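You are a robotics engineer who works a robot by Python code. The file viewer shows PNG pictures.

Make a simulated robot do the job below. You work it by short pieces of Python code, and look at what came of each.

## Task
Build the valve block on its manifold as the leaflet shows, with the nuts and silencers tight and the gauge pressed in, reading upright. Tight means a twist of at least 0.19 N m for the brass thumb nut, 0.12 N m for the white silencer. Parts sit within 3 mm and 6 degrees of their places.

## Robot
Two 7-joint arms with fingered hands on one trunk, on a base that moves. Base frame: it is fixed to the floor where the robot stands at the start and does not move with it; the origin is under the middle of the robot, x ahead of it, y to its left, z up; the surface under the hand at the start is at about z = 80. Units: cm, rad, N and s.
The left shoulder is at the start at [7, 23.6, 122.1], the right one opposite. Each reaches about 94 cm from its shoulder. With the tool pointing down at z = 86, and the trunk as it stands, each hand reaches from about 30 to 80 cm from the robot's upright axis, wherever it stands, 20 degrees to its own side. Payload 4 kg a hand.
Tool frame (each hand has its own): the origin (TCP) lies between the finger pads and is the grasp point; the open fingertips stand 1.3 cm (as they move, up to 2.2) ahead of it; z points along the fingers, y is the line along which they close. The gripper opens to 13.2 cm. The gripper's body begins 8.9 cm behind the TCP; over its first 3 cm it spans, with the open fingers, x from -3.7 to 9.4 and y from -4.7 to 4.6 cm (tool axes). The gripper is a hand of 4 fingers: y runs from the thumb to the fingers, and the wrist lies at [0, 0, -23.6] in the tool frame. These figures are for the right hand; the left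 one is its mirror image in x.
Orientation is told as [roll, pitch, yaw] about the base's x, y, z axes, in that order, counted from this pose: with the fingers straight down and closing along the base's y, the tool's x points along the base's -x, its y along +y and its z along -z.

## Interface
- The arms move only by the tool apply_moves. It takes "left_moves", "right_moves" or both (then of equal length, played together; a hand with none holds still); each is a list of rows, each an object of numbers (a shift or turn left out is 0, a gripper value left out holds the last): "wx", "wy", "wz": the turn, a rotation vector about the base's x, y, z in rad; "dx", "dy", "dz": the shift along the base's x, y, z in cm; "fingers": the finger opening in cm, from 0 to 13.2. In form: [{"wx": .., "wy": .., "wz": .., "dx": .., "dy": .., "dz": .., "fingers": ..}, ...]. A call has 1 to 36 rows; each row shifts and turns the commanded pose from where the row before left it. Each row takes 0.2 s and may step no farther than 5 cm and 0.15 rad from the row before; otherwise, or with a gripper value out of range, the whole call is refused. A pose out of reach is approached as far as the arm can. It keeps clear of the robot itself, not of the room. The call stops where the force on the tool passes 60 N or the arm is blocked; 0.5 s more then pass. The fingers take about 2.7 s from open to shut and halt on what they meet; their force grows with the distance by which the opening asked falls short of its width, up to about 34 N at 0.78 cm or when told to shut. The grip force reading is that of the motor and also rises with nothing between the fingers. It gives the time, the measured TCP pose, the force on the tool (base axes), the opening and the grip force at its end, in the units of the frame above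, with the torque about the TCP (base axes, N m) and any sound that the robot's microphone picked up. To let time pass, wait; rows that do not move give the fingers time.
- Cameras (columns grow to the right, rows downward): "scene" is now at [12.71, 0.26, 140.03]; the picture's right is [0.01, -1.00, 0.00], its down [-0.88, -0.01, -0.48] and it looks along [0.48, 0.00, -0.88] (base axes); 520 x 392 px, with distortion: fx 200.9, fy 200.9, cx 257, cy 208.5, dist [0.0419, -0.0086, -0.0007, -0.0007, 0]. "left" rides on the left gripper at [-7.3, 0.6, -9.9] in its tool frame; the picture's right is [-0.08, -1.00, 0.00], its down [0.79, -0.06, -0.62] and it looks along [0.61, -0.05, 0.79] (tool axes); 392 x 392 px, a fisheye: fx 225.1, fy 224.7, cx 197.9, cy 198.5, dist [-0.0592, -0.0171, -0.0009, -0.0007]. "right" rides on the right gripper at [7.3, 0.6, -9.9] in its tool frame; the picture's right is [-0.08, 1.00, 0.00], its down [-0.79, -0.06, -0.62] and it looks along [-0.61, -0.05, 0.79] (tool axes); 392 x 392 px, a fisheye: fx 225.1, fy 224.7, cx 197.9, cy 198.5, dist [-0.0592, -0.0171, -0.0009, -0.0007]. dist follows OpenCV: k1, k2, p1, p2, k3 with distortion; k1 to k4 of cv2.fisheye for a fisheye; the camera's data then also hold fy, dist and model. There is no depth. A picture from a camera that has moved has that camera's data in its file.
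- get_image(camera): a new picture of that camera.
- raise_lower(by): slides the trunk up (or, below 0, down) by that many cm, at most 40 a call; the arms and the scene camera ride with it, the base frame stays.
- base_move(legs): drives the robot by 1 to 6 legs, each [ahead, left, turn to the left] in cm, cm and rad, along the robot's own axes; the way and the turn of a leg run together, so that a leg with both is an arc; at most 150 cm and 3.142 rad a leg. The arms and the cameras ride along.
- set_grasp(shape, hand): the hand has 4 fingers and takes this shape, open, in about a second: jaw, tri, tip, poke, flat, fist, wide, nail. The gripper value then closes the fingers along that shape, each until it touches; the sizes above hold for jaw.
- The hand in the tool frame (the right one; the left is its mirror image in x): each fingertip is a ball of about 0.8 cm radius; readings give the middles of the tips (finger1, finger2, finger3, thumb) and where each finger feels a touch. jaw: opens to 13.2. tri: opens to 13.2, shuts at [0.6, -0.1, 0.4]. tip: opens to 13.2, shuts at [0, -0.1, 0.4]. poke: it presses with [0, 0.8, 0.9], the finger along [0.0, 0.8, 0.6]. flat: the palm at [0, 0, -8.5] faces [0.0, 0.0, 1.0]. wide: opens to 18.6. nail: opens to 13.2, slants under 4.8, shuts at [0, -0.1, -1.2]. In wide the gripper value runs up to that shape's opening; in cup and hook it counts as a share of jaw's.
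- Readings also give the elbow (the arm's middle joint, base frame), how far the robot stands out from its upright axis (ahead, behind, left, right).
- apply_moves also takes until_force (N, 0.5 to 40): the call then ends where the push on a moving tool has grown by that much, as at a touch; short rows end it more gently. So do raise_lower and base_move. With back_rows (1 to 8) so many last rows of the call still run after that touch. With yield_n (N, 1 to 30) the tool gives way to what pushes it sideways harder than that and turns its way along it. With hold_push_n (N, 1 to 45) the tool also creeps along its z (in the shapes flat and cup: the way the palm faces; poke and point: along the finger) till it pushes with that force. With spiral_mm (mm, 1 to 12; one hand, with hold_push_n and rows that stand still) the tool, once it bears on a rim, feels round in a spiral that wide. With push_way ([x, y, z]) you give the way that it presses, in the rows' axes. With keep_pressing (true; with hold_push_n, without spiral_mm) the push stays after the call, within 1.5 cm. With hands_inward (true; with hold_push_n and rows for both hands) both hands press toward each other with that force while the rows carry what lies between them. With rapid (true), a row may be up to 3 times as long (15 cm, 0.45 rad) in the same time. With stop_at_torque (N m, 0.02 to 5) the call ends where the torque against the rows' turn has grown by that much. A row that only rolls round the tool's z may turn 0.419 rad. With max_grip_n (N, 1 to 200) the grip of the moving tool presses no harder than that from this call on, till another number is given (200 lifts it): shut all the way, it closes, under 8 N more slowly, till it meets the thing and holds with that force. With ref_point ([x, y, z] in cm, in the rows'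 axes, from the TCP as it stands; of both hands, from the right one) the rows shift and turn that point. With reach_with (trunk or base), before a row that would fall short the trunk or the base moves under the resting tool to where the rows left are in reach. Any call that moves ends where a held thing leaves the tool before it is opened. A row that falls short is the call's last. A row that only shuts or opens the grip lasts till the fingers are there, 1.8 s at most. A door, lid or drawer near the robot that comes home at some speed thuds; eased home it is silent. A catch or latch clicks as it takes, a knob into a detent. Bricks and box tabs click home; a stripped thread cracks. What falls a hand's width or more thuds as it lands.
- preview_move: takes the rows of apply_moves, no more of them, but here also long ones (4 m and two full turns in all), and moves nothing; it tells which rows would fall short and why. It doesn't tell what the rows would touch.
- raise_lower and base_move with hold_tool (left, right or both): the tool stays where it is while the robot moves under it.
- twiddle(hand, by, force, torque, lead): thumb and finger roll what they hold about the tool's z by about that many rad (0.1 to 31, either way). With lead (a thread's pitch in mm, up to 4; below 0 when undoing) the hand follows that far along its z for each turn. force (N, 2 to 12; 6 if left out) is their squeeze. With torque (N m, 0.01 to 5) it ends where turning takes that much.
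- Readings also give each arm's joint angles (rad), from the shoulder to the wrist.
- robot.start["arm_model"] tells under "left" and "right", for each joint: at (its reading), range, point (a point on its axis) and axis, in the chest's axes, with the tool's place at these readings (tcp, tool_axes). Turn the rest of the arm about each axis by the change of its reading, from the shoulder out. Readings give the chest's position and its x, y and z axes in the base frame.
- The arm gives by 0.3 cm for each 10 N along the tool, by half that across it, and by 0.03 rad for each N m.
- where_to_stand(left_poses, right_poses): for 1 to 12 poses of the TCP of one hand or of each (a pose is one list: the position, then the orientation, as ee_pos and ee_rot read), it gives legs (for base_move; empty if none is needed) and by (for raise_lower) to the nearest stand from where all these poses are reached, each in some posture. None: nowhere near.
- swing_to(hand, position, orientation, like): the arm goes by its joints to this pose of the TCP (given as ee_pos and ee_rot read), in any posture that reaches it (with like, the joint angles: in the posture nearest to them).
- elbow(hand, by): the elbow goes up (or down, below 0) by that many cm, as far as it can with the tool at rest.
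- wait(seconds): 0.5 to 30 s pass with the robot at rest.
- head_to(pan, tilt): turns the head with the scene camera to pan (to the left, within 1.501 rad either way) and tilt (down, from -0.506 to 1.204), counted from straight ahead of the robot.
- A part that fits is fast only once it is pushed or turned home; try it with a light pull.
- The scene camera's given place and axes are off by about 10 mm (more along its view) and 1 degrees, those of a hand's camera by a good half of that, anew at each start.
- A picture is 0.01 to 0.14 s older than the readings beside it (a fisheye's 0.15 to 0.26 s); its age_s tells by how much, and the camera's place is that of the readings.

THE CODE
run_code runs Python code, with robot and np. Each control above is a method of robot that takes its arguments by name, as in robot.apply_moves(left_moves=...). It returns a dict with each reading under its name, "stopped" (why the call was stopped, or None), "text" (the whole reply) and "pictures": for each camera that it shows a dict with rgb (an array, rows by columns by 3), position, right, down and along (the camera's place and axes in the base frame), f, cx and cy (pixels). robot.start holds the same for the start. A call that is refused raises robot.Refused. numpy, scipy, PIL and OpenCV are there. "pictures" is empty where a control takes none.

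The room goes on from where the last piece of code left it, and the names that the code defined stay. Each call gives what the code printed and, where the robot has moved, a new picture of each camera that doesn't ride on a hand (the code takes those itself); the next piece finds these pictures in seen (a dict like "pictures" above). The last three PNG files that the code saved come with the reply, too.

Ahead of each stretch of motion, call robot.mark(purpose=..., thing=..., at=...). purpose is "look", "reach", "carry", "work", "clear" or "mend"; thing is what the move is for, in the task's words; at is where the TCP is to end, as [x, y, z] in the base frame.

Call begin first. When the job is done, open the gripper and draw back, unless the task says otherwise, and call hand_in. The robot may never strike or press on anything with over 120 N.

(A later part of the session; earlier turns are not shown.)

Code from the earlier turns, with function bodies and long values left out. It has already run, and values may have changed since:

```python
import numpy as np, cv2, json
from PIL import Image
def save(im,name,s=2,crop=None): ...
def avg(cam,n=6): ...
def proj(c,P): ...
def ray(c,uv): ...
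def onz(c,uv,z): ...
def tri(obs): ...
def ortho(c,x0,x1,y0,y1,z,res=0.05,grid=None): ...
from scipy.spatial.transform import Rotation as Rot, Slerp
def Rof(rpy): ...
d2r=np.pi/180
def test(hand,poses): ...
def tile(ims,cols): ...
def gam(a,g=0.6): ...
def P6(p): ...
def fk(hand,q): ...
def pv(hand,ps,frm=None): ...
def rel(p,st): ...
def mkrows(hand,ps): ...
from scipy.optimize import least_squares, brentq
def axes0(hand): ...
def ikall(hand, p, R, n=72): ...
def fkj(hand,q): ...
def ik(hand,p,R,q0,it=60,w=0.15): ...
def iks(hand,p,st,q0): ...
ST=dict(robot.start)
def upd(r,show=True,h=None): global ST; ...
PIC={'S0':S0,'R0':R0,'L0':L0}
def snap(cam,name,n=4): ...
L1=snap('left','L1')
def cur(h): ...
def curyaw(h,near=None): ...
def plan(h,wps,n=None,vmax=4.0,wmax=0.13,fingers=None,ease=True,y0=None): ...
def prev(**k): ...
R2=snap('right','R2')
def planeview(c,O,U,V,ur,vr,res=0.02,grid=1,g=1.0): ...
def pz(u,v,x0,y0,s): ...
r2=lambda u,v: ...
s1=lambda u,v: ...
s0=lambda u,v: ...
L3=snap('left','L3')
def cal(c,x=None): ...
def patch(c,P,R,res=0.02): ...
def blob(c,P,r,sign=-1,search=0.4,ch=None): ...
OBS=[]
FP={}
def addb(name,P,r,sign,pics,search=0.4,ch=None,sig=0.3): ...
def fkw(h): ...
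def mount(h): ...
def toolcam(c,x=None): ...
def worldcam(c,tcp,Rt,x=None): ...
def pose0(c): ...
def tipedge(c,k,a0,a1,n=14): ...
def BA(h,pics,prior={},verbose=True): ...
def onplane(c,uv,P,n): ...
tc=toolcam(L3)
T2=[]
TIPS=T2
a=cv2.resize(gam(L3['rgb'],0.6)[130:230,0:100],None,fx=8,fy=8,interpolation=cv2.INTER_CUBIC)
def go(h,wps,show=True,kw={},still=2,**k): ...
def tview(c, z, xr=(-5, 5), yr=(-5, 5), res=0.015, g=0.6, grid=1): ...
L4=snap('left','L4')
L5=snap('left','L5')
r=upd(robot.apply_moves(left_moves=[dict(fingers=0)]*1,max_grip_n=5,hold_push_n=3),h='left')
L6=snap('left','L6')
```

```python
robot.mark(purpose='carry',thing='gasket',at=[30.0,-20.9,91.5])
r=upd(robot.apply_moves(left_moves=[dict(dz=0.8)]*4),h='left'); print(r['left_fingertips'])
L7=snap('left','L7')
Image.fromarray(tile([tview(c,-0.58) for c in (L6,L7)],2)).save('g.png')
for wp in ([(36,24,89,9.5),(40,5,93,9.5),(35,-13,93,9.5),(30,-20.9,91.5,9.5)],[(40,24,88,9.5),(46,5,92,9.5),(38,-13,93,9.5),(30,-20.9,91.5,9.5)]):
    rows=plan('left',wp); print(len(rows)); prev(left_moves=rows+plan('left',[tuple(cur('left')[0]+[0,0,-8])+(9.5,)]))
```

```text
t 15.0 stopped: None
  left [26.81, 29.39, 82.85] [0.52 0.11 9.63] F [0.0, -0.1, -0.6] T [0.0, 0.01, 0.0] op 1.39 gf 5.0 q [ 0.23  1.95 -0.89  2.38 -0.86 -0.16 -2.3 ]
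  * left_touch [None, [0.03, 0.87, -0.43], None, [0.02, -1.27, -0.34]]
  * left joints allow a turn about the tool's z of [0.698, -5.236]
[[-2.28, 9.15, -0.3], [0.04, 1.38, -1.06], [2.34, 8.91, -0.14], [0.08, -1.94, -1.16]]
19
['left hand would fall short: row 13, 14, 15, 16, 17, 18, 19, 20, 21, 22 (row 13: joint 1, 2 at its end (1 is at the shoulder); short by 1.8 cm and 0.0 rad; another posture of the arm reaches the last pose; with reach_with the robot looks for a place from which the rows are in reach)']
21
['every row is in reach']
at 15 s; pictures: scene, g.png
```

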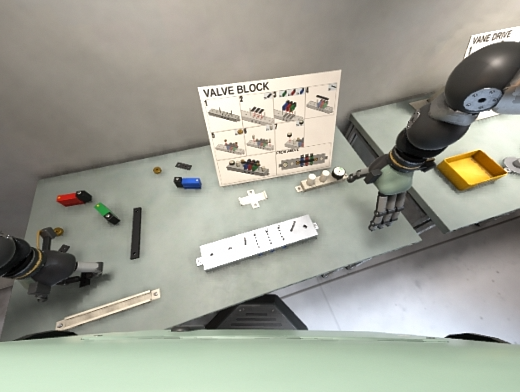

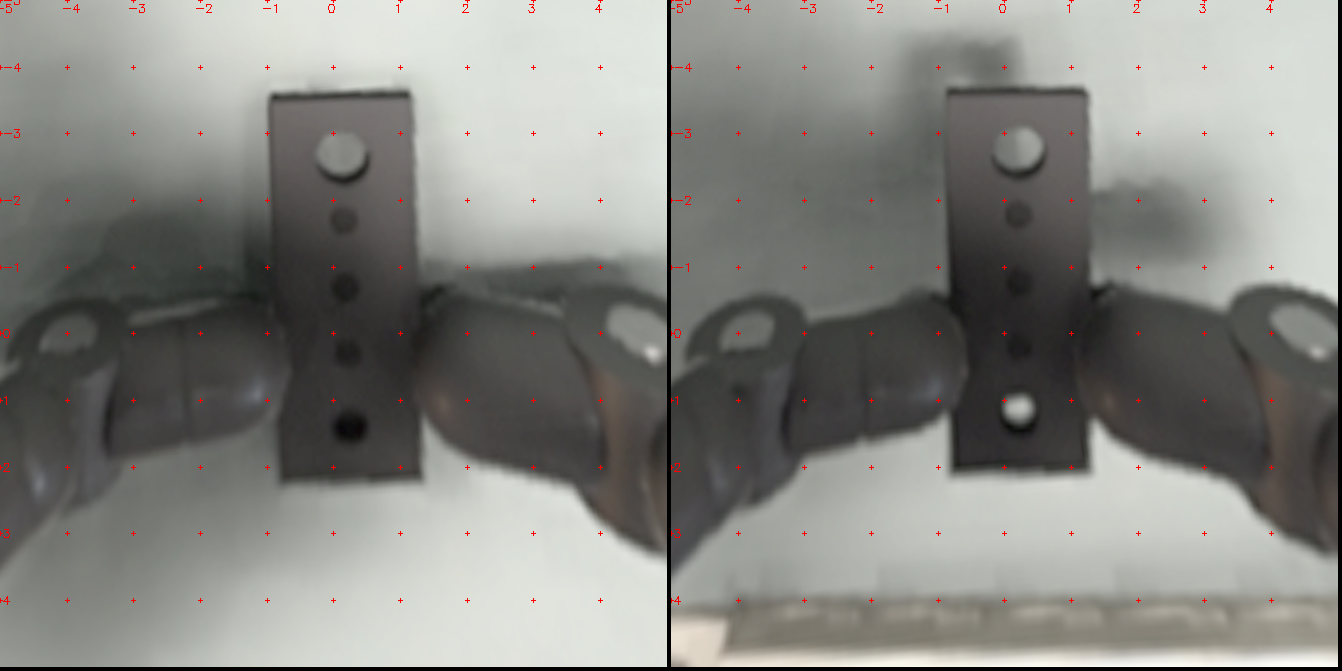

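```python
robot.mark(purpose='carry',thing='gasket',at=[30.0,-20.4,91.3])
r=go('left',[(40,24,88,9.5),(46,5,92,9.5),(38,-13,93,9.5),(30,-20.4,91.3,9.5)]); print(r['left_fingertips'],r['left_elbow'],r['chest position'])
L8=snap('left','L8'); R3=snap('right','R3'); save(gam(L8['rgb'],0.8),'l.png',3); save(R3,'r.png',7,(130,185,280,365))
```

```text
t 22.4 stopped: None
  left [29.97, -20.38, 91.21] [-0.17 -0.11  9.4 ] F [-0.3, 0.2, 0.2] T [-0.01, -0.04, 0.03] op 1.39 gf 5.0 q [ 1.88  0.06 -1.83  2.1  -1.21  0.14 -0.81]
  * left_mean force [-0.05, -0.08, -0.19]
  * left_touch [None, [-0.08, 0.81, -0.4], None, [-0.06, -1.42, -0.31]]
  * right_mean force [0.12, -0.15, -0.05]
  * left joints allow a turn about the tool's z of [2.269, -3.84]
[[-2.28, 9.15, -0.3], [0.04, 1.38, -1.06], [2.34, 8.91, -0.14], [0.08, -1.94, -1.16]] [39.71, 4.71, 131.96] [-3.07, -12.22, 122.26]
at 22 s; pictures: scene, l.png, r.png
```

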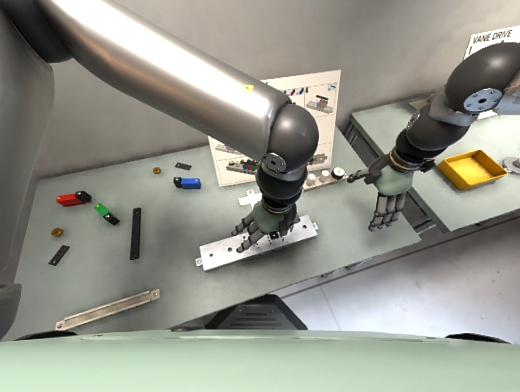

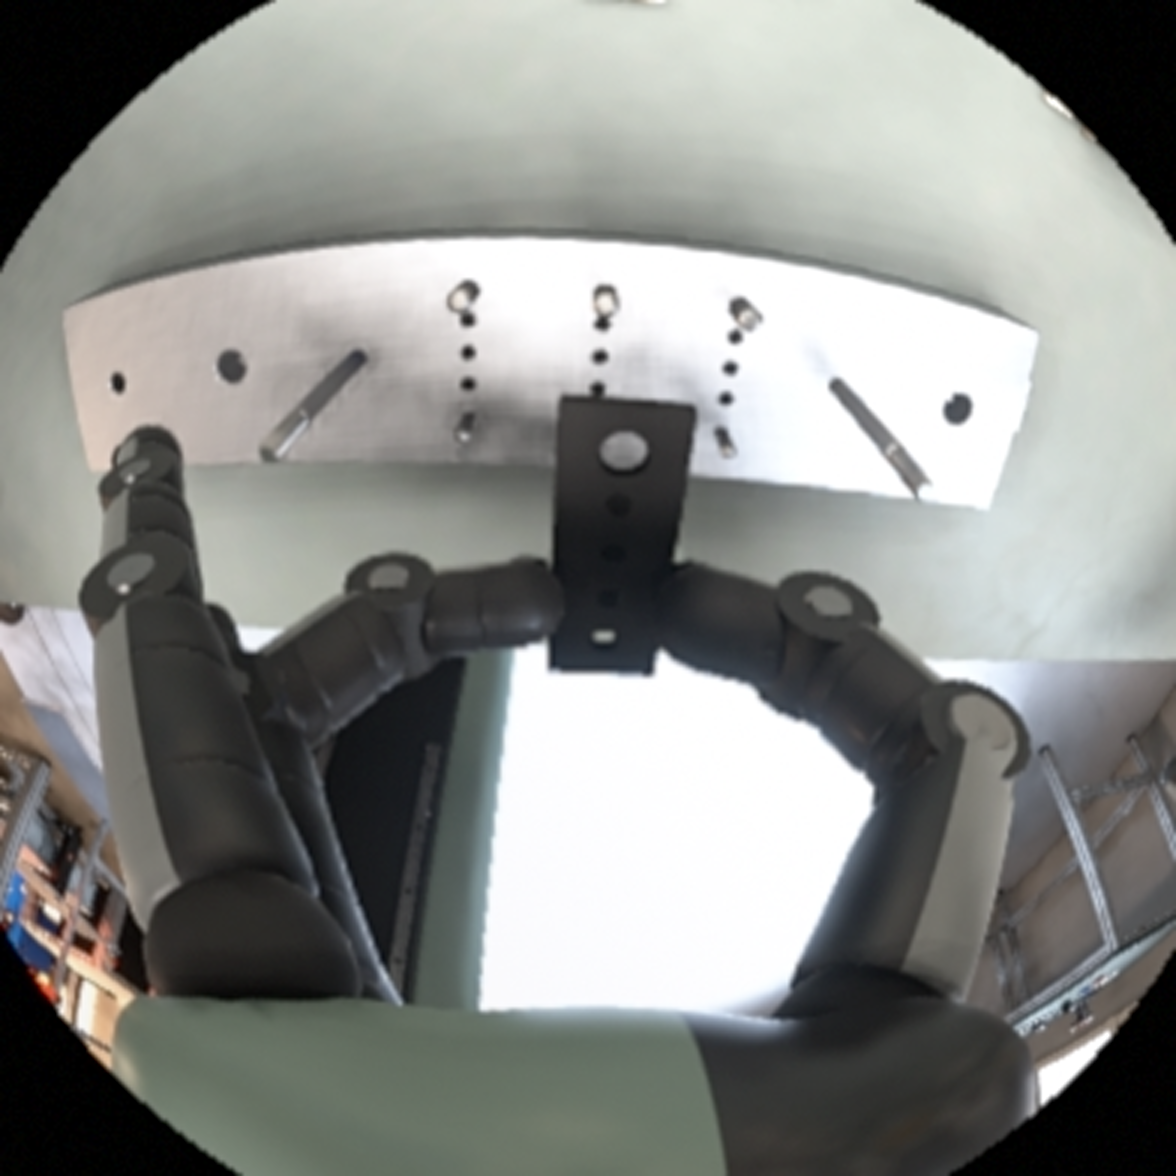

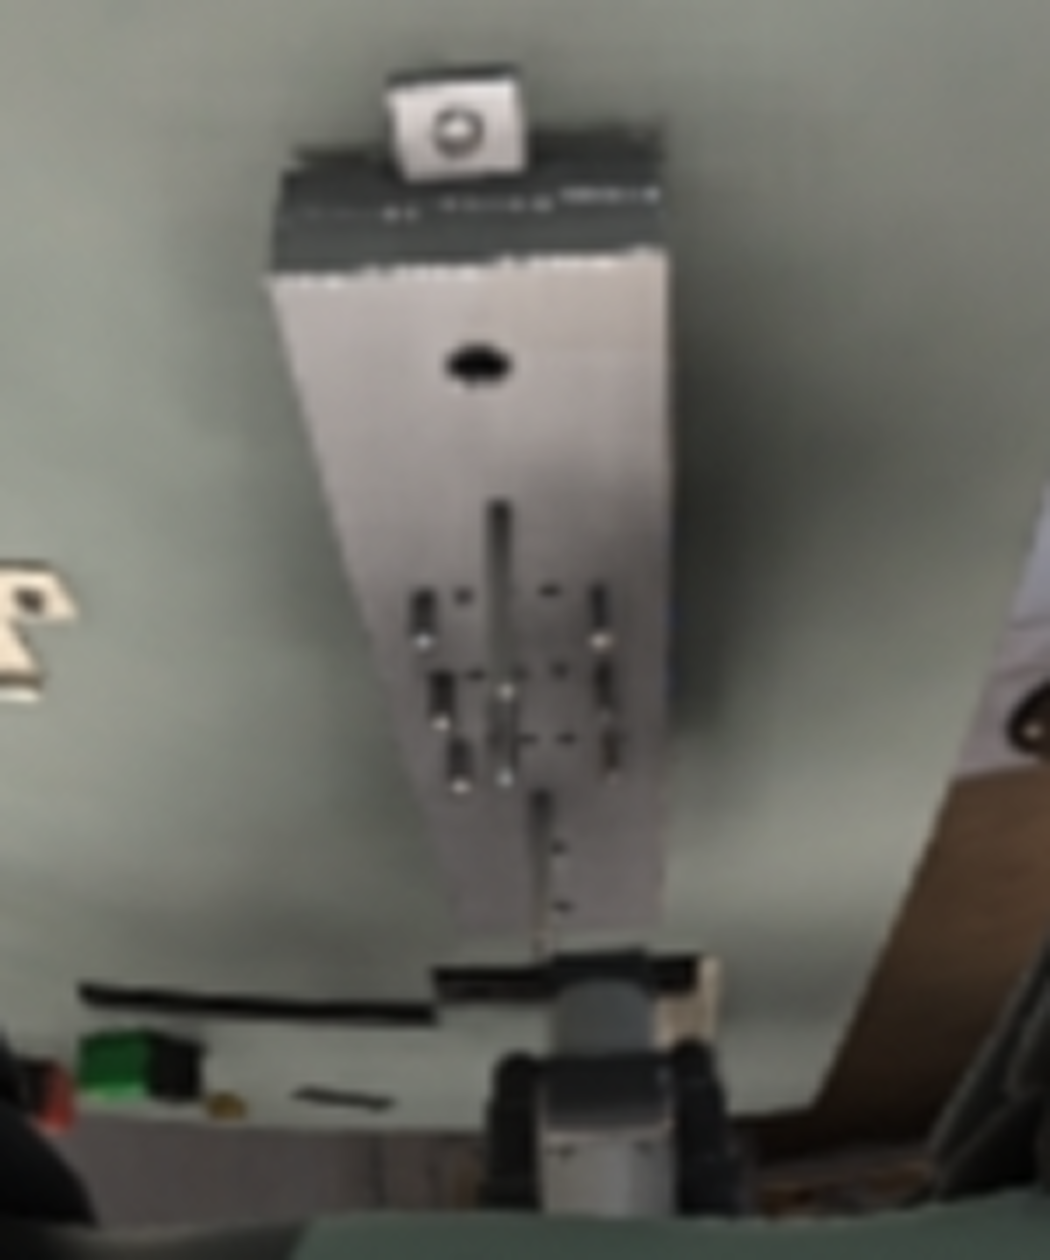

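```python
def wc(c): 
    t,R=pose0(c); return worldcam(c,t,R)
c=wc(L8); print(pose0(L8)[0])
Image.fromarray(ortho(c,23,38,-37,1,83,0.025,1)).save('l.png')
Image.fromarray(tile([tview(c,-0.58,g=0.45) for c in (L7,L8)],2)).save('g.png')
def frame(O,a):
    c,s=np.cos(a*d2r),np.sin(a*d2r); return np.array(O,float),np.array([[c,-s,0],[s,c,0],[0,0,1]])
MO,MR=frame((30.7,-20.3,83),9.6)
def M(u,v,w=0): return MO+MR@np.array([u,v,w],float)
for v in (3.8,0,-3.8):
    for u in (1,0,-1):
        uv,Q,sc=blob(c,M(u,v),0.2,-1,0.45); print(u,v,Q.round(2),(MR.T@(Q-MO)).round(2),round(float(sc),1))
for v,r in ((17.5,.3),(12,.5),(-11.9,.5)):
    uv,Q,sc=blob(c,M(0,v),r,-1,0.8); print(v,Q.round(2),(MR.T@(Q-MO)).round(2),round(float(sc),1))
```

```text
[ 30.00726997 -20.41064702  91.24582324]
1 3.8 [ 30.96 -16.44  83.  ] [0.9  3.76 0.  ] 45.9
0 3.8 [ 29.97 -16.61  83.  ] [-0.1   3.76  0.  ] 33.8
-1 3.8 [ 28.87 -16.79  83.  ] [-1.22  3.77  0.  ] 12.1
1 0 [ 31.62 -20.15  83.  ] [ 0.93 -0.01  0.  ] 48.6
0 0 [ 30.66 -20.34  83.  ] [-0.05 -0.03  0.  ] 31.7
-1 0 [ 30.09 -20.29  83.  ] [-0.6   0.11  0.  ] 3.4
1 -3.8 [ 32.28 -23.88  83.  ] [ 0.96 -3.8   0.  ] 52.6
0 -3.8 [ 31.31 -24.07  83.  ] [-0.02 -3.82  0.  ] 48.1
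-1 -3.8 [ 30.18 -24.32  83.  ] [-1.18 -3.88  0.  ] 30.5
17.5 [28.49 -3.43 83.  ] [ 0.64 17.    0.  ] 37.7
12 [29.45 -8.64 83.  ] [ 0.71 11.7   0.  ] 32.9
-11.9 [ 33.5  -31.77  83.  ] [  0.84 -11.78   0.  ] 51.1
at 22 s; pictures: l.png, g.png
```

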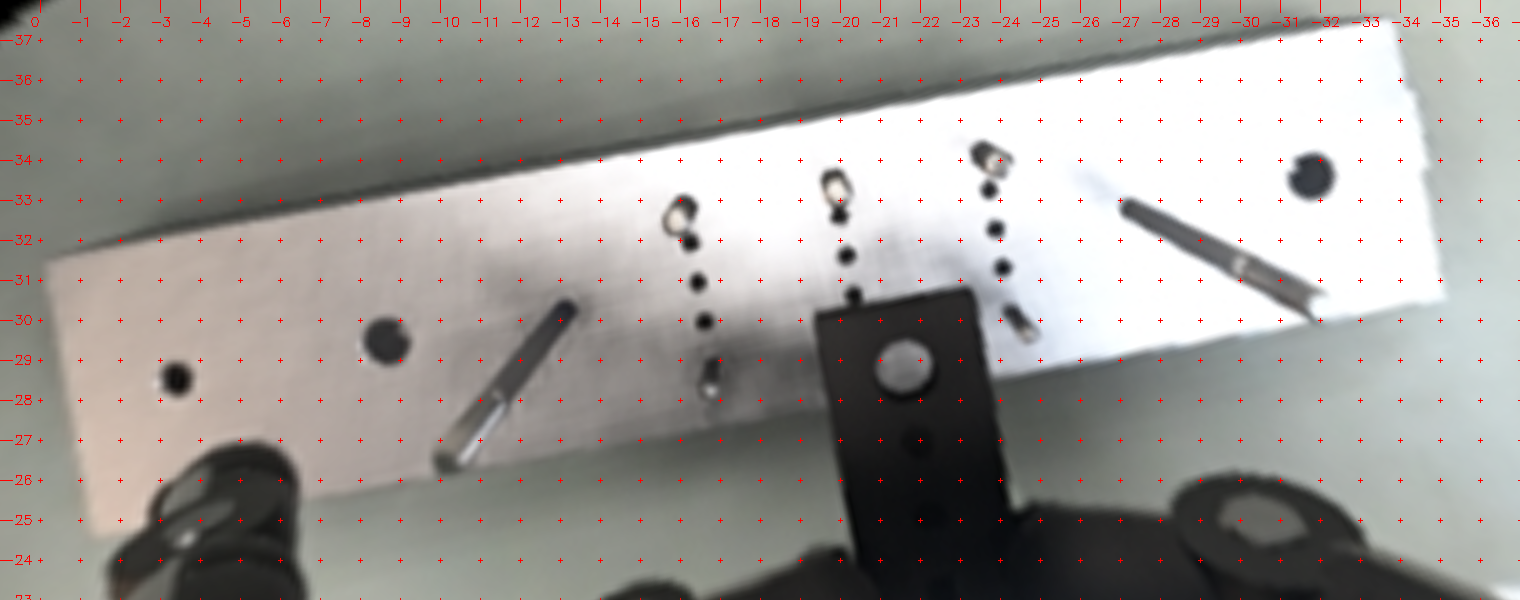

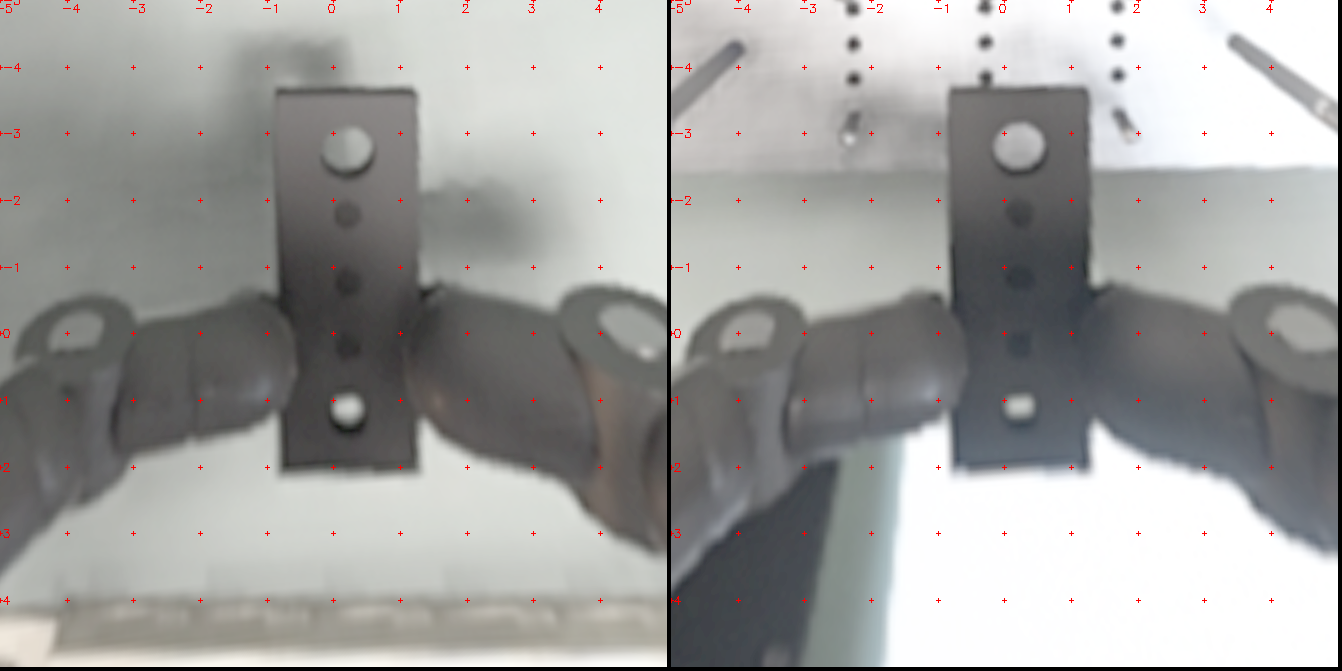

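```python
MO,MR=frame((31.61,-20.16,83),10.03)
def gasket_in_hand(c,x,y,ang,z):
    t=toolcam(c); out=[]
    for u,r,sg,dz in ((2,0.4,1,0.12),(1,.2,-1,0),(0,.2,-1,0),(-1,.2,-1,0),(-2,.3,1,0.12)):
        uv,Q,sc=blob(t,(x+u*np.cos(ang*d2r),y+u*np.sin(ang*d2r),z+dz),r,sg,0.3); out.append(np.r_[u,Q[:2],sc])
    return np.array(out)
print(gasket_in_hand(L7,-0.7,-0.2,180,-0.45).round(2)); print(gasket_in_hand(L8,-0.7,-0.2,180,-0.45).round(2))
gh=np.array([-0.70,-0.23,-0.15])
def tcp_for(P,inhand,yaw): return np.array(P)-Rof([0,0,yaw*d2r])@np.array(inhand)
T=tcp_for(M(0,0,3.0),gh,10.0); print(T)
robot.mark(purpose='carry',thing='gasket',at=[float(T[0]),float(T[1]),83.7])
r=go('left',[(T[0],T[1],89.9,10.0),(T[0],T[1],T[2],10.0)],vmax=1.2,kw=dict(until_force=3))
L9=snap('left','L9'); R4=snap('right','R4'); save(gam(L9['rgb'],0.7),'l.png',3); save(R4,'r.png',7,(130,215,280,365))
```

```text
[[ 2.   -2.72 -0.32 14.21]
 [ 1.   -1.7  -0.22  3.91]
 [ 0.   -0.67 -0.22  2.06]
 [-1.    0.31 -0.22  1.7 ]
 [-2.    1.33 -0.23 28.22]]
[[ 2.   -2.74 -0.26 25.03]
 [ 1.   -1.72 -0.22  2.61]
 [ 0.   -0.75 -0.22  1.39]
 [-1.    0.28 -0.23  1.76]
 [-2.    1.3  -0.25 21.68]]
[ 30.88069549 -20.05504794  85.85      ]
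t 25.3 stopped: None
  left [31.02, -19.96, 85.89] [ 0.17 -0.06 10.03] F [0.7, 0.5, 0.0] T [0.03, -0.02, -0.01] op 1.39 gf 4.9 q [ 1.78  0.05 -1.93  2.04 -1.17  0.03 -0.87]
  * left_mean force [0.14, 0.11, -0.03]
  * left_touch [None, [-0.06, 0.8, -0.34], None, [0.07, -1.39, -0.27]]
  * right_mean force [-0.29, 0.13, 0.27]
  * left joints allow a turn about the tool's z of [2.269, -3.84]
at 25 s; pictures: scene, l.png, r.png
```

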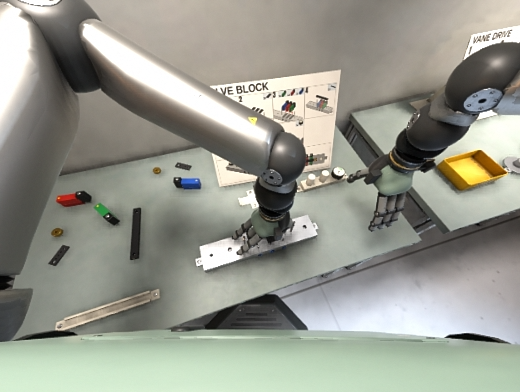

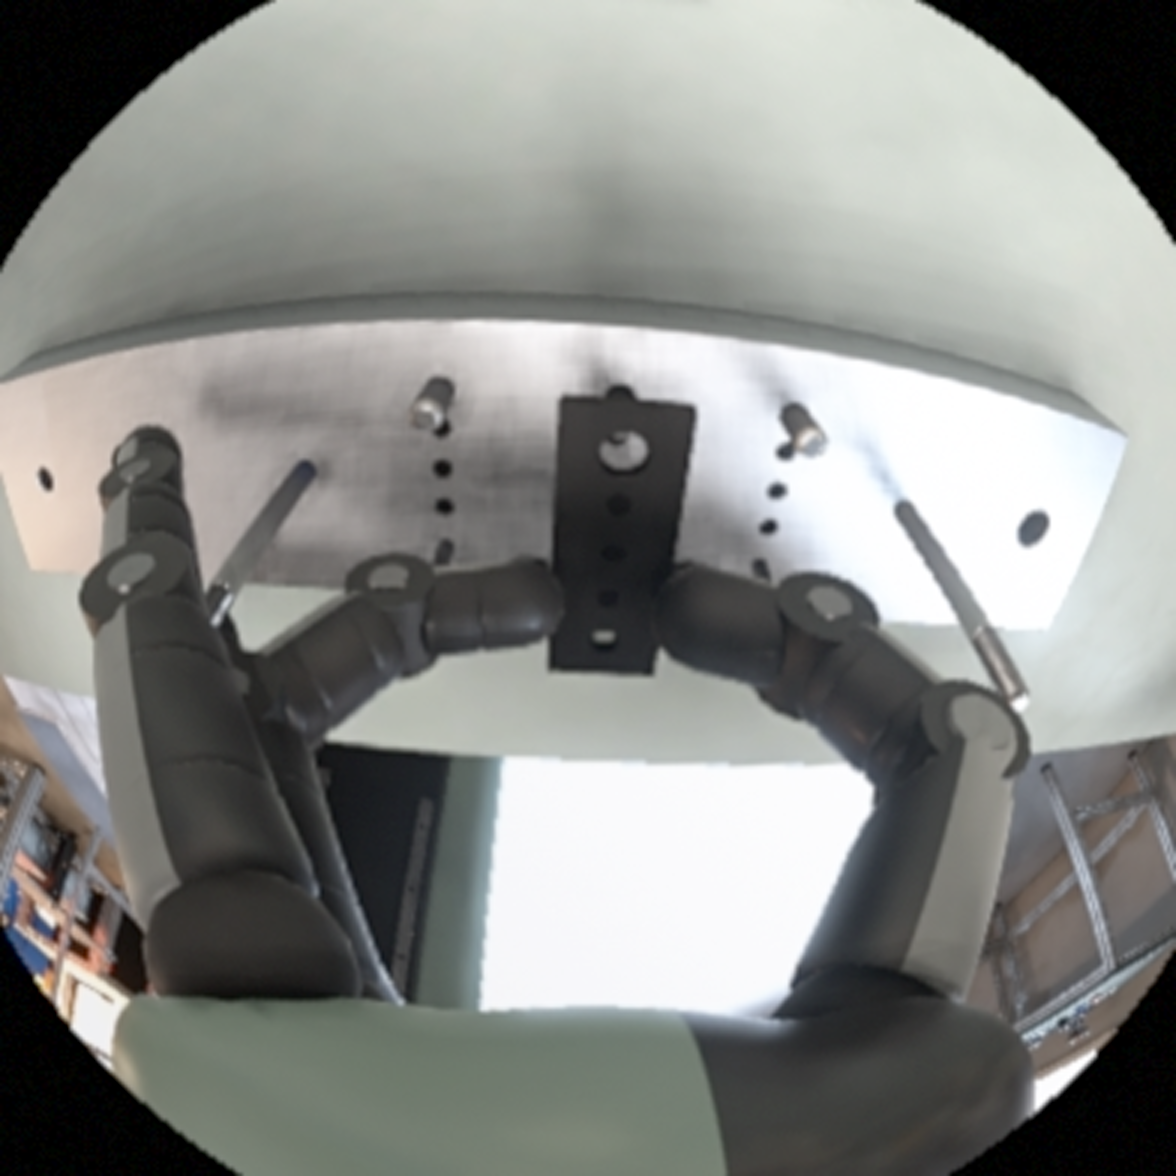

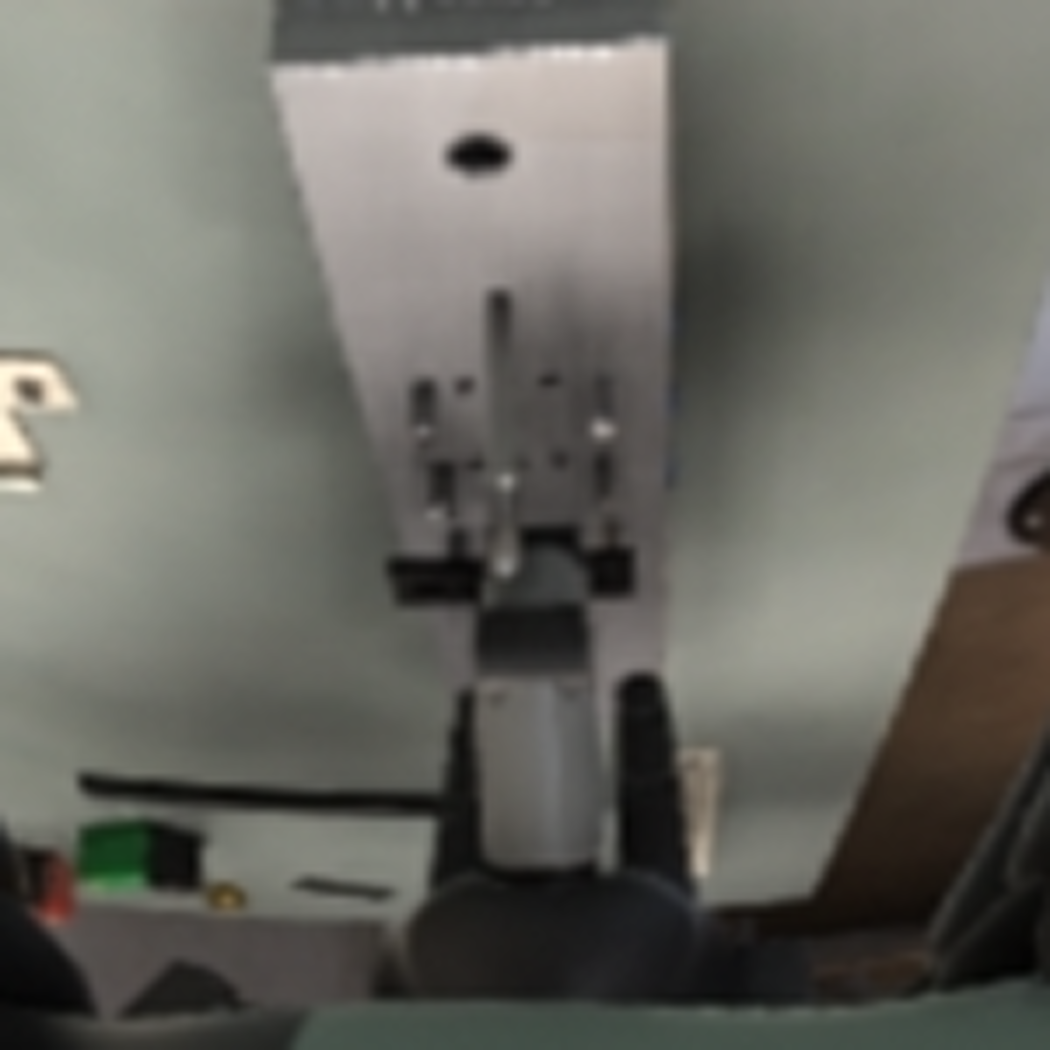

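```python
def addw(name,P,r,sign,pics,search=0.35,ch=None,sig=0.3,quiet=False):
    FP.setdefault(name,np.array(P,float))
    for pn in pics:
        uv,Q,sc=blob(wc(PIC[pn]),P,r,sign,search,ch)
        if not quiet: print(name,pn,Q.round(2),round(float(sc),1))
        OBS[:]=[o for o in OBS if o[:2]!=(pn,name)]; OBS.append((pn,name,uv,sig))
for n,r_ in (('g3c',.2),('g3n',.2),('g3f',.2)): addw(n,FP[n],r_,-1,['L4','L5'],0.3)
addw('g3H',FP['g3H'],.4,1,['L4','L5']); addw('scr1',FP['scr1'],.4,-1,['L4','L5'],0.6,sig=0.6); addw('g2H',FP['g2H'],.4,1,['L4'],0.5,sig=0.6)
for v in (3.8,-3.8):
    for u in (0,-1): addw('m%g_%g'%(u,v),M(u,v),.2,-1,['L8','L9'],0.3)
addw('sil2',M(0,-11.7),.5,-1,['L8','L9'],0.6); addw('gh',M(0,17),.35,-1,['L8','L9'],0.8,sig=0.5)
PR={n:(80.3,0.08) for n in('g2c','g3c','g3f','g3n')}|{n:(80.15,0.08) for n in('g2H','g3H')}
cams,dp=BA('left',['L0','L1','L2','L3','L4','L5','L8','L9'],prior=PR)
print(toolcam(L3)['position'])
```

```text
g3c L4 [27.39 29.56 80.3 ] 3.5
g3c L5 [27.47 29.57 80.3 ] 2.9
g3n L4 [26.42 29.42 80.32] 3.6
g3n L5 [26.51 29.43 80.32] 3.1
g3f L4 [28.36 29.76 80.3 ] 4.3
g3f L5 [28.46 29.76 80.3 ] 3.9
g3H L4 [29.32 29.93 80.18] 8.6
g3H L5 [29.45 29.98 80.18] 11.4
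scr1 L4 [16.46 34.19 80.38] 25.1
scr1 L5 [16.49 34.25 80.38] 25.7
g2H L4 [33.41 41.07 80.01] 9.7
m0_3.8 L8 [ 30.96 -16.44  83.  ] 45.9
m0_3.8 L9 [ 30.97 -16.53  83.  ] 19.4
m-1_3.8 L8 [ 29.98 -16.61  83.  ] 33.8
m-1_3.8 L9 [ 29.99 -16.71  83.  ] 18.2
m0_-3.8 L8 [ 32.28 -23.88  83.  ] 52.6
m0_-3.8 L9 [ 32.31 -23.99  83.  ] 50.9
m-1_-3.8 L8 [ 31.31 -24.07  83.  ] 48.1
m-1_-3.8 L9 [ 31.35 -24.18  83.  ] 40.0
sil2 L8 [ 33.6  -31.79  83.  ] 54.0
sil2 L9 [ 33.66 -31.84  83.  ] 51.0
gh L8 [28.52 -3.42 83.  ] 43.5
gh L9 [28.51 -3.5  83.  ] 46.9
cal [ 0.02  0.15 -0.34] [ 0.11 -0.08  0.15] sd [0.06 0.05 0.05] [0.22 0.21 0.18] rad [0.78 0.92]
L0 [-0.   -0.01 -0.04] [-0.04  0.06 -0.16]
L1 [-0.01  0.02  0.04] [-0.03  0.18 -0.09]
L2 [-0.02  0.06 -0.05] [ 0.04 -0.1  -0.06]
L3 [-0.02  0.01  0.21] [-0.07 -0.09  0.32]
L4 [ 0.1  -0.02 -0.01] [-0.04 -0.05 -0.07]
L5 [-0.04 -0.05 -0.08] [-0.01 -0.01  0.13]
L8 [ 0.02 -0.05  0.  ] [ 0.03 -0.01 -0.01]
L9 [-0.02  0.05 -0.  ] [-0.01  0.    0.03]
capG [44.12 26.56 84.59] []
capR [53.52 36.79 84.28] []
g2H [33.5  41.01 80.08] []
g2c [35.26 40.37 80.3 ] []
g3H [29.41 29.91 80.13] []
g3c [27.52 29.55 80.34] []
g3f [28.48 29.73 80.32] []
g3n [26.53 29.39 80.32] []
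gh [28.6  -3.58 83.13] []
ledG [48.68 30.92 83.6 ] []
m-1_-3.8 [ 31.35 -24.11  83.03] []
m-1_3.8 [ 30.04 -16.67  83.11] []
m0_-3.8 [ 32.31 -23.92  83.05] []
m0_3.8 [ 31.02 -16.5   83.12] []
scr1 [16.7  34.18 80.45] []
sil2 [ 33.57 -31.95  82.83] []
[('L0', 0, 0.68), ('L0', 3, 0.65), ('L1', 1, 0.76), ('L1', 3, 0.63), ('L2', 1, 0.3), ('L2', 3, 1.21), ('L3', 1, 1.49), ('L3', 3, 0.87)]
[ -7.39044604   0.58380634 -10.26382696]
at 25 s; pictures: none, as the robot has not moved
```

```python
MO,MR=frame((31.64,-20.2,83.03),10.0); PT=3.785
MF={'m%d%d'%(i,j):((i,j*PT,0),0.2) for i in(-1,0,1) for j in(-1,0,1)}
MF.update(sil1=((0,11.72,0),0.55),sil2=((0,-11.8,0),0.55),gh=((0,17.0,0),0.4))
def pnp(c,names,verbose=True,sp=0.1,extra=[]):
    t,R=pose0(c); cam=worldcam(c,t,R); obs=[]
    for it in range(2):
        obs=[]
        for n in names:
            P,r=MF[n]; uv,Q,sc=blob(cam,M(*P),r,-1,(0.3 if r<0.3 else 0.6) if it==0 else 0.15); obs.append((M(*P),uv,0.3 if r<0.3 else 0.8,sc))
        obs+=extra
        def f(x,parts=False):
            cm=worldcam(c,t+x[:3],R@Rot.from_rotvec(x[3:]).as_matrix())
            e=[(proj(cm,P)[0]-uv)/s for P,uv,s,sc in obs]
            if parts: return cm,e
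            return np.concatenate([x[:3]/sp,x[3:]/[0.003,0.003,0.006]]+e)
        s=least_squares(f,np.zeros(6),loss='soft_l1',x_scale='jac'); cam,e=f(s.x,True)
    if verbose: print('pnp d',s.x[:3].round(2),(s.x[3:]/d2r).round(2),[(n,np.round(a*o[2],1).tolist(),int(o[3])) for n,a,o in zip(names,e,obs)])
    return t+s.x[:3],R@Rot.from_rotvec(s.x[3:]).as_matrix(),cam
def inM(P): return (np.atleast_2d(P)-MO)@MR
pnp(L8,['m01','m-11','m00','m0-1','m-1-1','sil1','sil2','gh'])
t,R,cam=pnp(L9,['m01','m-11','m0-1','m-1-1','sil2','gh'])
print('holes in manifold frame',inM([t+R@np.array([-0.70+d,-0.23,-0.3]) for d in(-2,2)]).round(2))
def draw(c,cam,lines,crop,s=7,g=0.7):
    a=cv2.resize(gam(c['rgb'],g)[crop[1]:crop[3],crop[0]:crop[2]],None,fx=s,fy=s,interpolation=cv2.INTER_CUBIC)
    for L,col in lines:
        uv=(proj(cam,L)-crop[:2]+0.5)*s-0.5
        cv2.polylines(a,[np.round(uv*16).astype(np.int32)],False,col,1,cv2.LINE_AA,4)
    return a
def circ(C,r,R=np.eye(3),n=25):
    a=np.linspace(0,2*np.pi,n); return np.array(C)+(np.stack([np.cos(a),np.sin(a),0*a],1)*r)@R.T
def mlines(pins=True):
    L=[]
    for j in(-1,0,1):
        for u,r in((2,.3),(-2,.2)): L+=[(circ(M(u,j*PT,0),r),(255,0,0)),(circ(M(u,j*PT,1.5),r),(255,255,0))]
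    for v in(7.2,-7.2): L+=[(circ(M(0,v,0),.25),(255,0,0)),(circ(M(0,v,6.5),.25),(255,255,0))]
    return L
def glines(t,R,x,y,z,ang=180):
    Rg=R@Rot.from_euler('z',ang*d2r).as_matrix(); O=t+R@np.array([x,y,z])
    B=np.array([[2.9,1.1,0],[2.9,-1.1,0],[-2.9,-1.1,0],[-2.9,1.1,0],[2.9,1.1,0]])
    return [(O+B@Rg.T,(0,255,0)),(circ(O+Rg@[2,0,0],.4,Rg),(0,255,0)),(circ(O+Rg@[-2,0,0],.3,Rg),(0,255,0))]
gl=glines(t,R,-0.70,-0.23,-0.45)
Image.fromarray(draw(L9,cam,mlines()+gl,np.array([90,115,320,245]),6)).save('l.png')
cr=wc(R2); ex=[(M(0,-11.8),r2(347,463),.3,0),(M(0,11.72),r2(450,1090),.5,0),(M(0,17),r2(453,1166),.5,0),(M(1,-PT),r2(325,762),.3,0),(M(-1,-PT),r2(438,755),.3,0),(M(-1,0),r2(450,857),.3,0),(M(1,0),r2(345,865),.4,0),(M(-1,PT),r2(458,948),.4,0)]
tr,Rr,camR=pnp(R2,[],sp=0.6,extra=ex); print([np.round(proj(camR,e[0])[0]-e[1],1) for e in ex])
Image.fromarray(np.hstack([draw(R4,camR,mlines()+gl,np.array([175,245,230,315]),13),draw(R2,camR,mlines(),np.array([175,245,230,315]),13)])).save('r.png')
```

```text
pnp d [ 0.02 -0.03  0.03] [ 0.04 -0.01  0.14] [('m01', [-0.1, 0.1], 45), ('m-11', [0.0, 0.1], 33), ('m00', [0.1, 0.1], 48), ('m0-1', [0.1, -0.1], 52), ('m-1-1', [-0.1, 0.1], 48), ('sil1', [-0.1, -0.8], 34), ('sil2', [0.4, -1.0], 57), ('gh', [0.0, -0.8], 45)]
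pnp d [-0.01  0.06  0.02] [0.04 0.   0.22] [('m01', [0.0, -0.0], 19), ('m-11', [0.0, 0.0], 18), ('m0-1', [0.1, -0.1], 51), ('m-1-1', [-0.3, 0.2], 39), ('sil2', [0.8, -0.8], 54), ('gh', [-0.1, -0.9], 49)]
holes in manifold frame [[ 2.18  0.08  3.21]
 [-1.82  0.1   3.21]]
pnp d [-0.1  -0.44  0.23] [-0.01 -0.04 -0.04] []
[array([-1.,  0.]), array([-1.7,  0.4]), array([-0.7,  0.1]), array([ 0.2, -0.1]), array([ 0.1, -0.1]), array([0.1, 0.2]), array([ 0.2, -0. ]), array([ 0.3, -0.2])]
at 25 s; pictures: l.png, r.png
```

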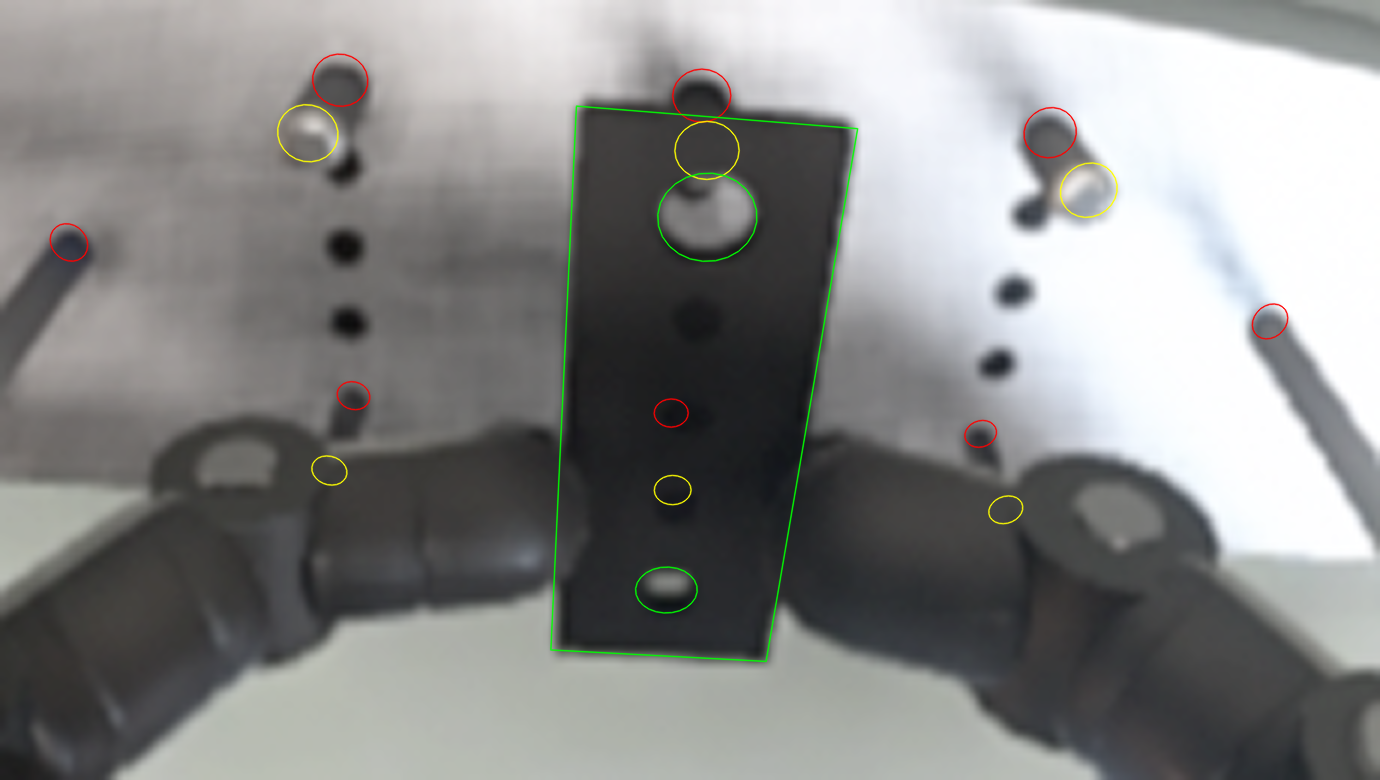

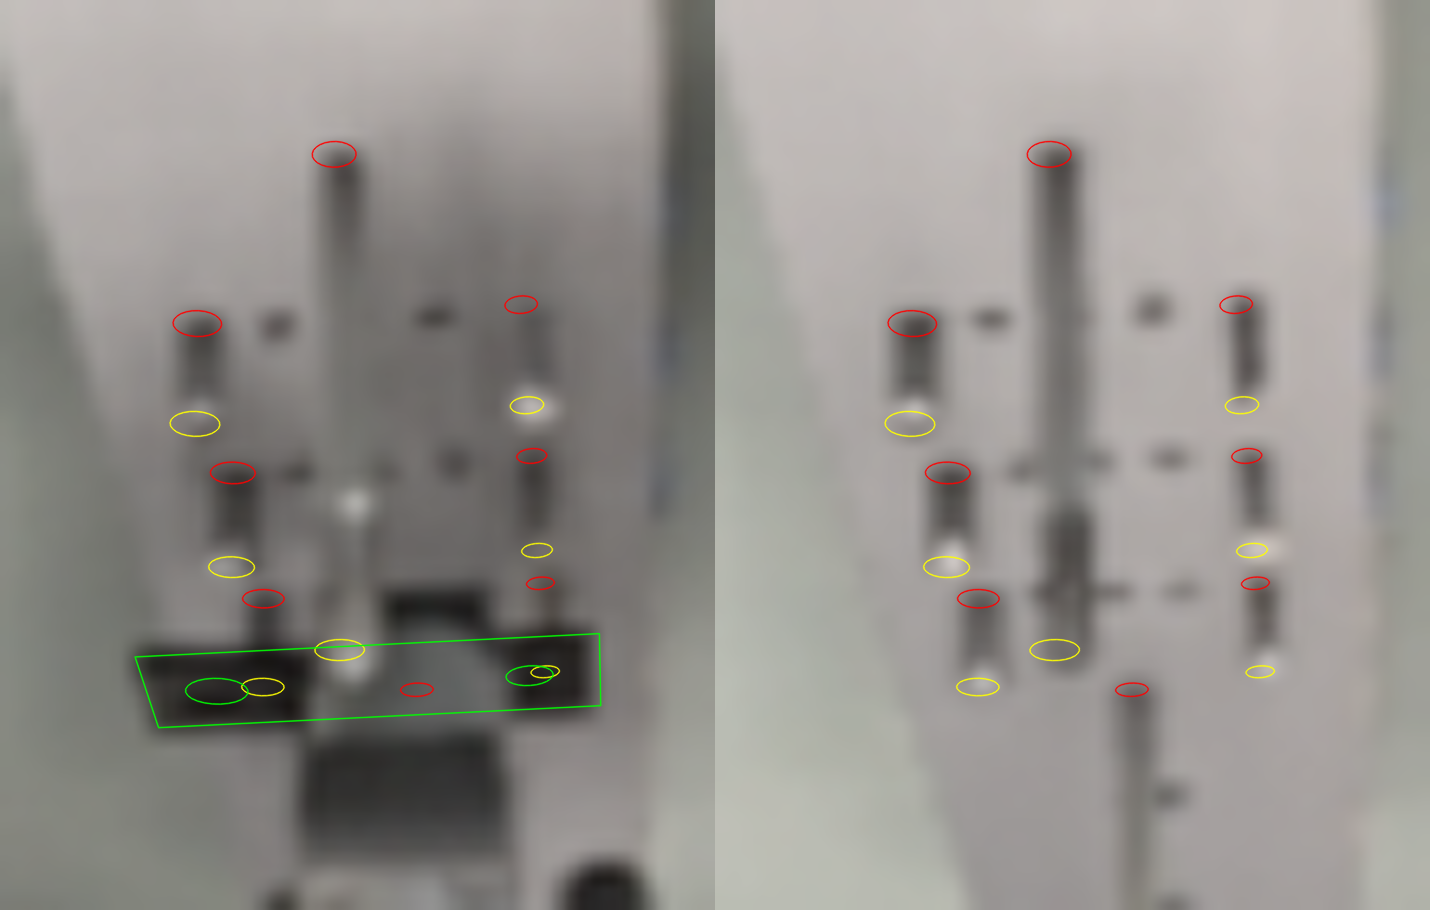

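```python
MO=M(-0.04,0,0)
def nudge(h,du=0,dv=0,dz=0,dyaw=0,n=3,still=2,fingers=None,w=(0,0),**kw):
    d=MR@np.array([du,dv,dz])/n; ww=MR@np.array([w[0],w[1],dyaw])*d2r/n
    rows=[dict(dx=float(d[0]),dy=float(d[1]),dz=float(d[2]),wx=float(ww[0]),wy=float(ww[1]),wz=float(ww[2])) for i in range(n)]+[dict(dx=0.0) for i in range(still)]
    if fingers is not None:
        for r in rows: r['fingers']=fingers
    return upd(robot.apply_moves(**{h+'_moves':rows},**kw),True,h)
r=nudge('left',-0.23,-0.09,-1.25,n=4,until_force=2)
L10=snap('left','L10'); R5=snap('right','R5')
t,R,cam=pnp(L10,['m01','m0-1','sil2','gh'])
print('holes',inM([t+R@np.array([-0.70+d,-0.23,-0.15]) for d in(-2,2)]).round(2))
gl=glines(t,R,-0.70,-0.23,-0.45)
Image.fromarray(draw(L10,cam,mlines()+gl,np.array([90,115,320,245]),6,0.55)).save('l.png')
Image.fromarray(np.hstack([draw(R5,camR,mlines()+gl,np.array([175,245,230,315]),13),draw(R5,camR,[],np.array([175,245,230,315]),13)])).save('r.png')
```

```text
t 26.7 stopped: None
  left [30.77, -20.13, 84.79] [ 0.17 -0.06 10.03] F [-0.8, 0.3, -0.8] T [0.0, 0.0, 0.0] op 1.49 gf 5.4 q [ 1.76  0.03 -1.96  2.03 -1.14  0.   -0.87]
  * left_mean force [-0.33, 0.02, -0.18]
  * left_touch [None, [-0.08, 0.93, -0.41], None, [-0.07, -1.29, -0.49]]
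  * right_mean force [0.26, 0.15, 0.3]
  * left joints allow a turn about the tool's z of [2.269, -3.84]
pnp d [ 0.    0.03 -0.04] [0.05 0.   0.14] [('m01', [0.1, 0.0], 23), ('m0-1', [-0.1, 0.1], 52), ('sil2', [0.7, -0.7], 55), ('gh', [-0.0, -1.0], 51)]
holes [[ 1.91 -0.07  1.82]
 [-2.09 -0.06  1.81]]
at 27 s; pictures: scene, l.png, r.png
```

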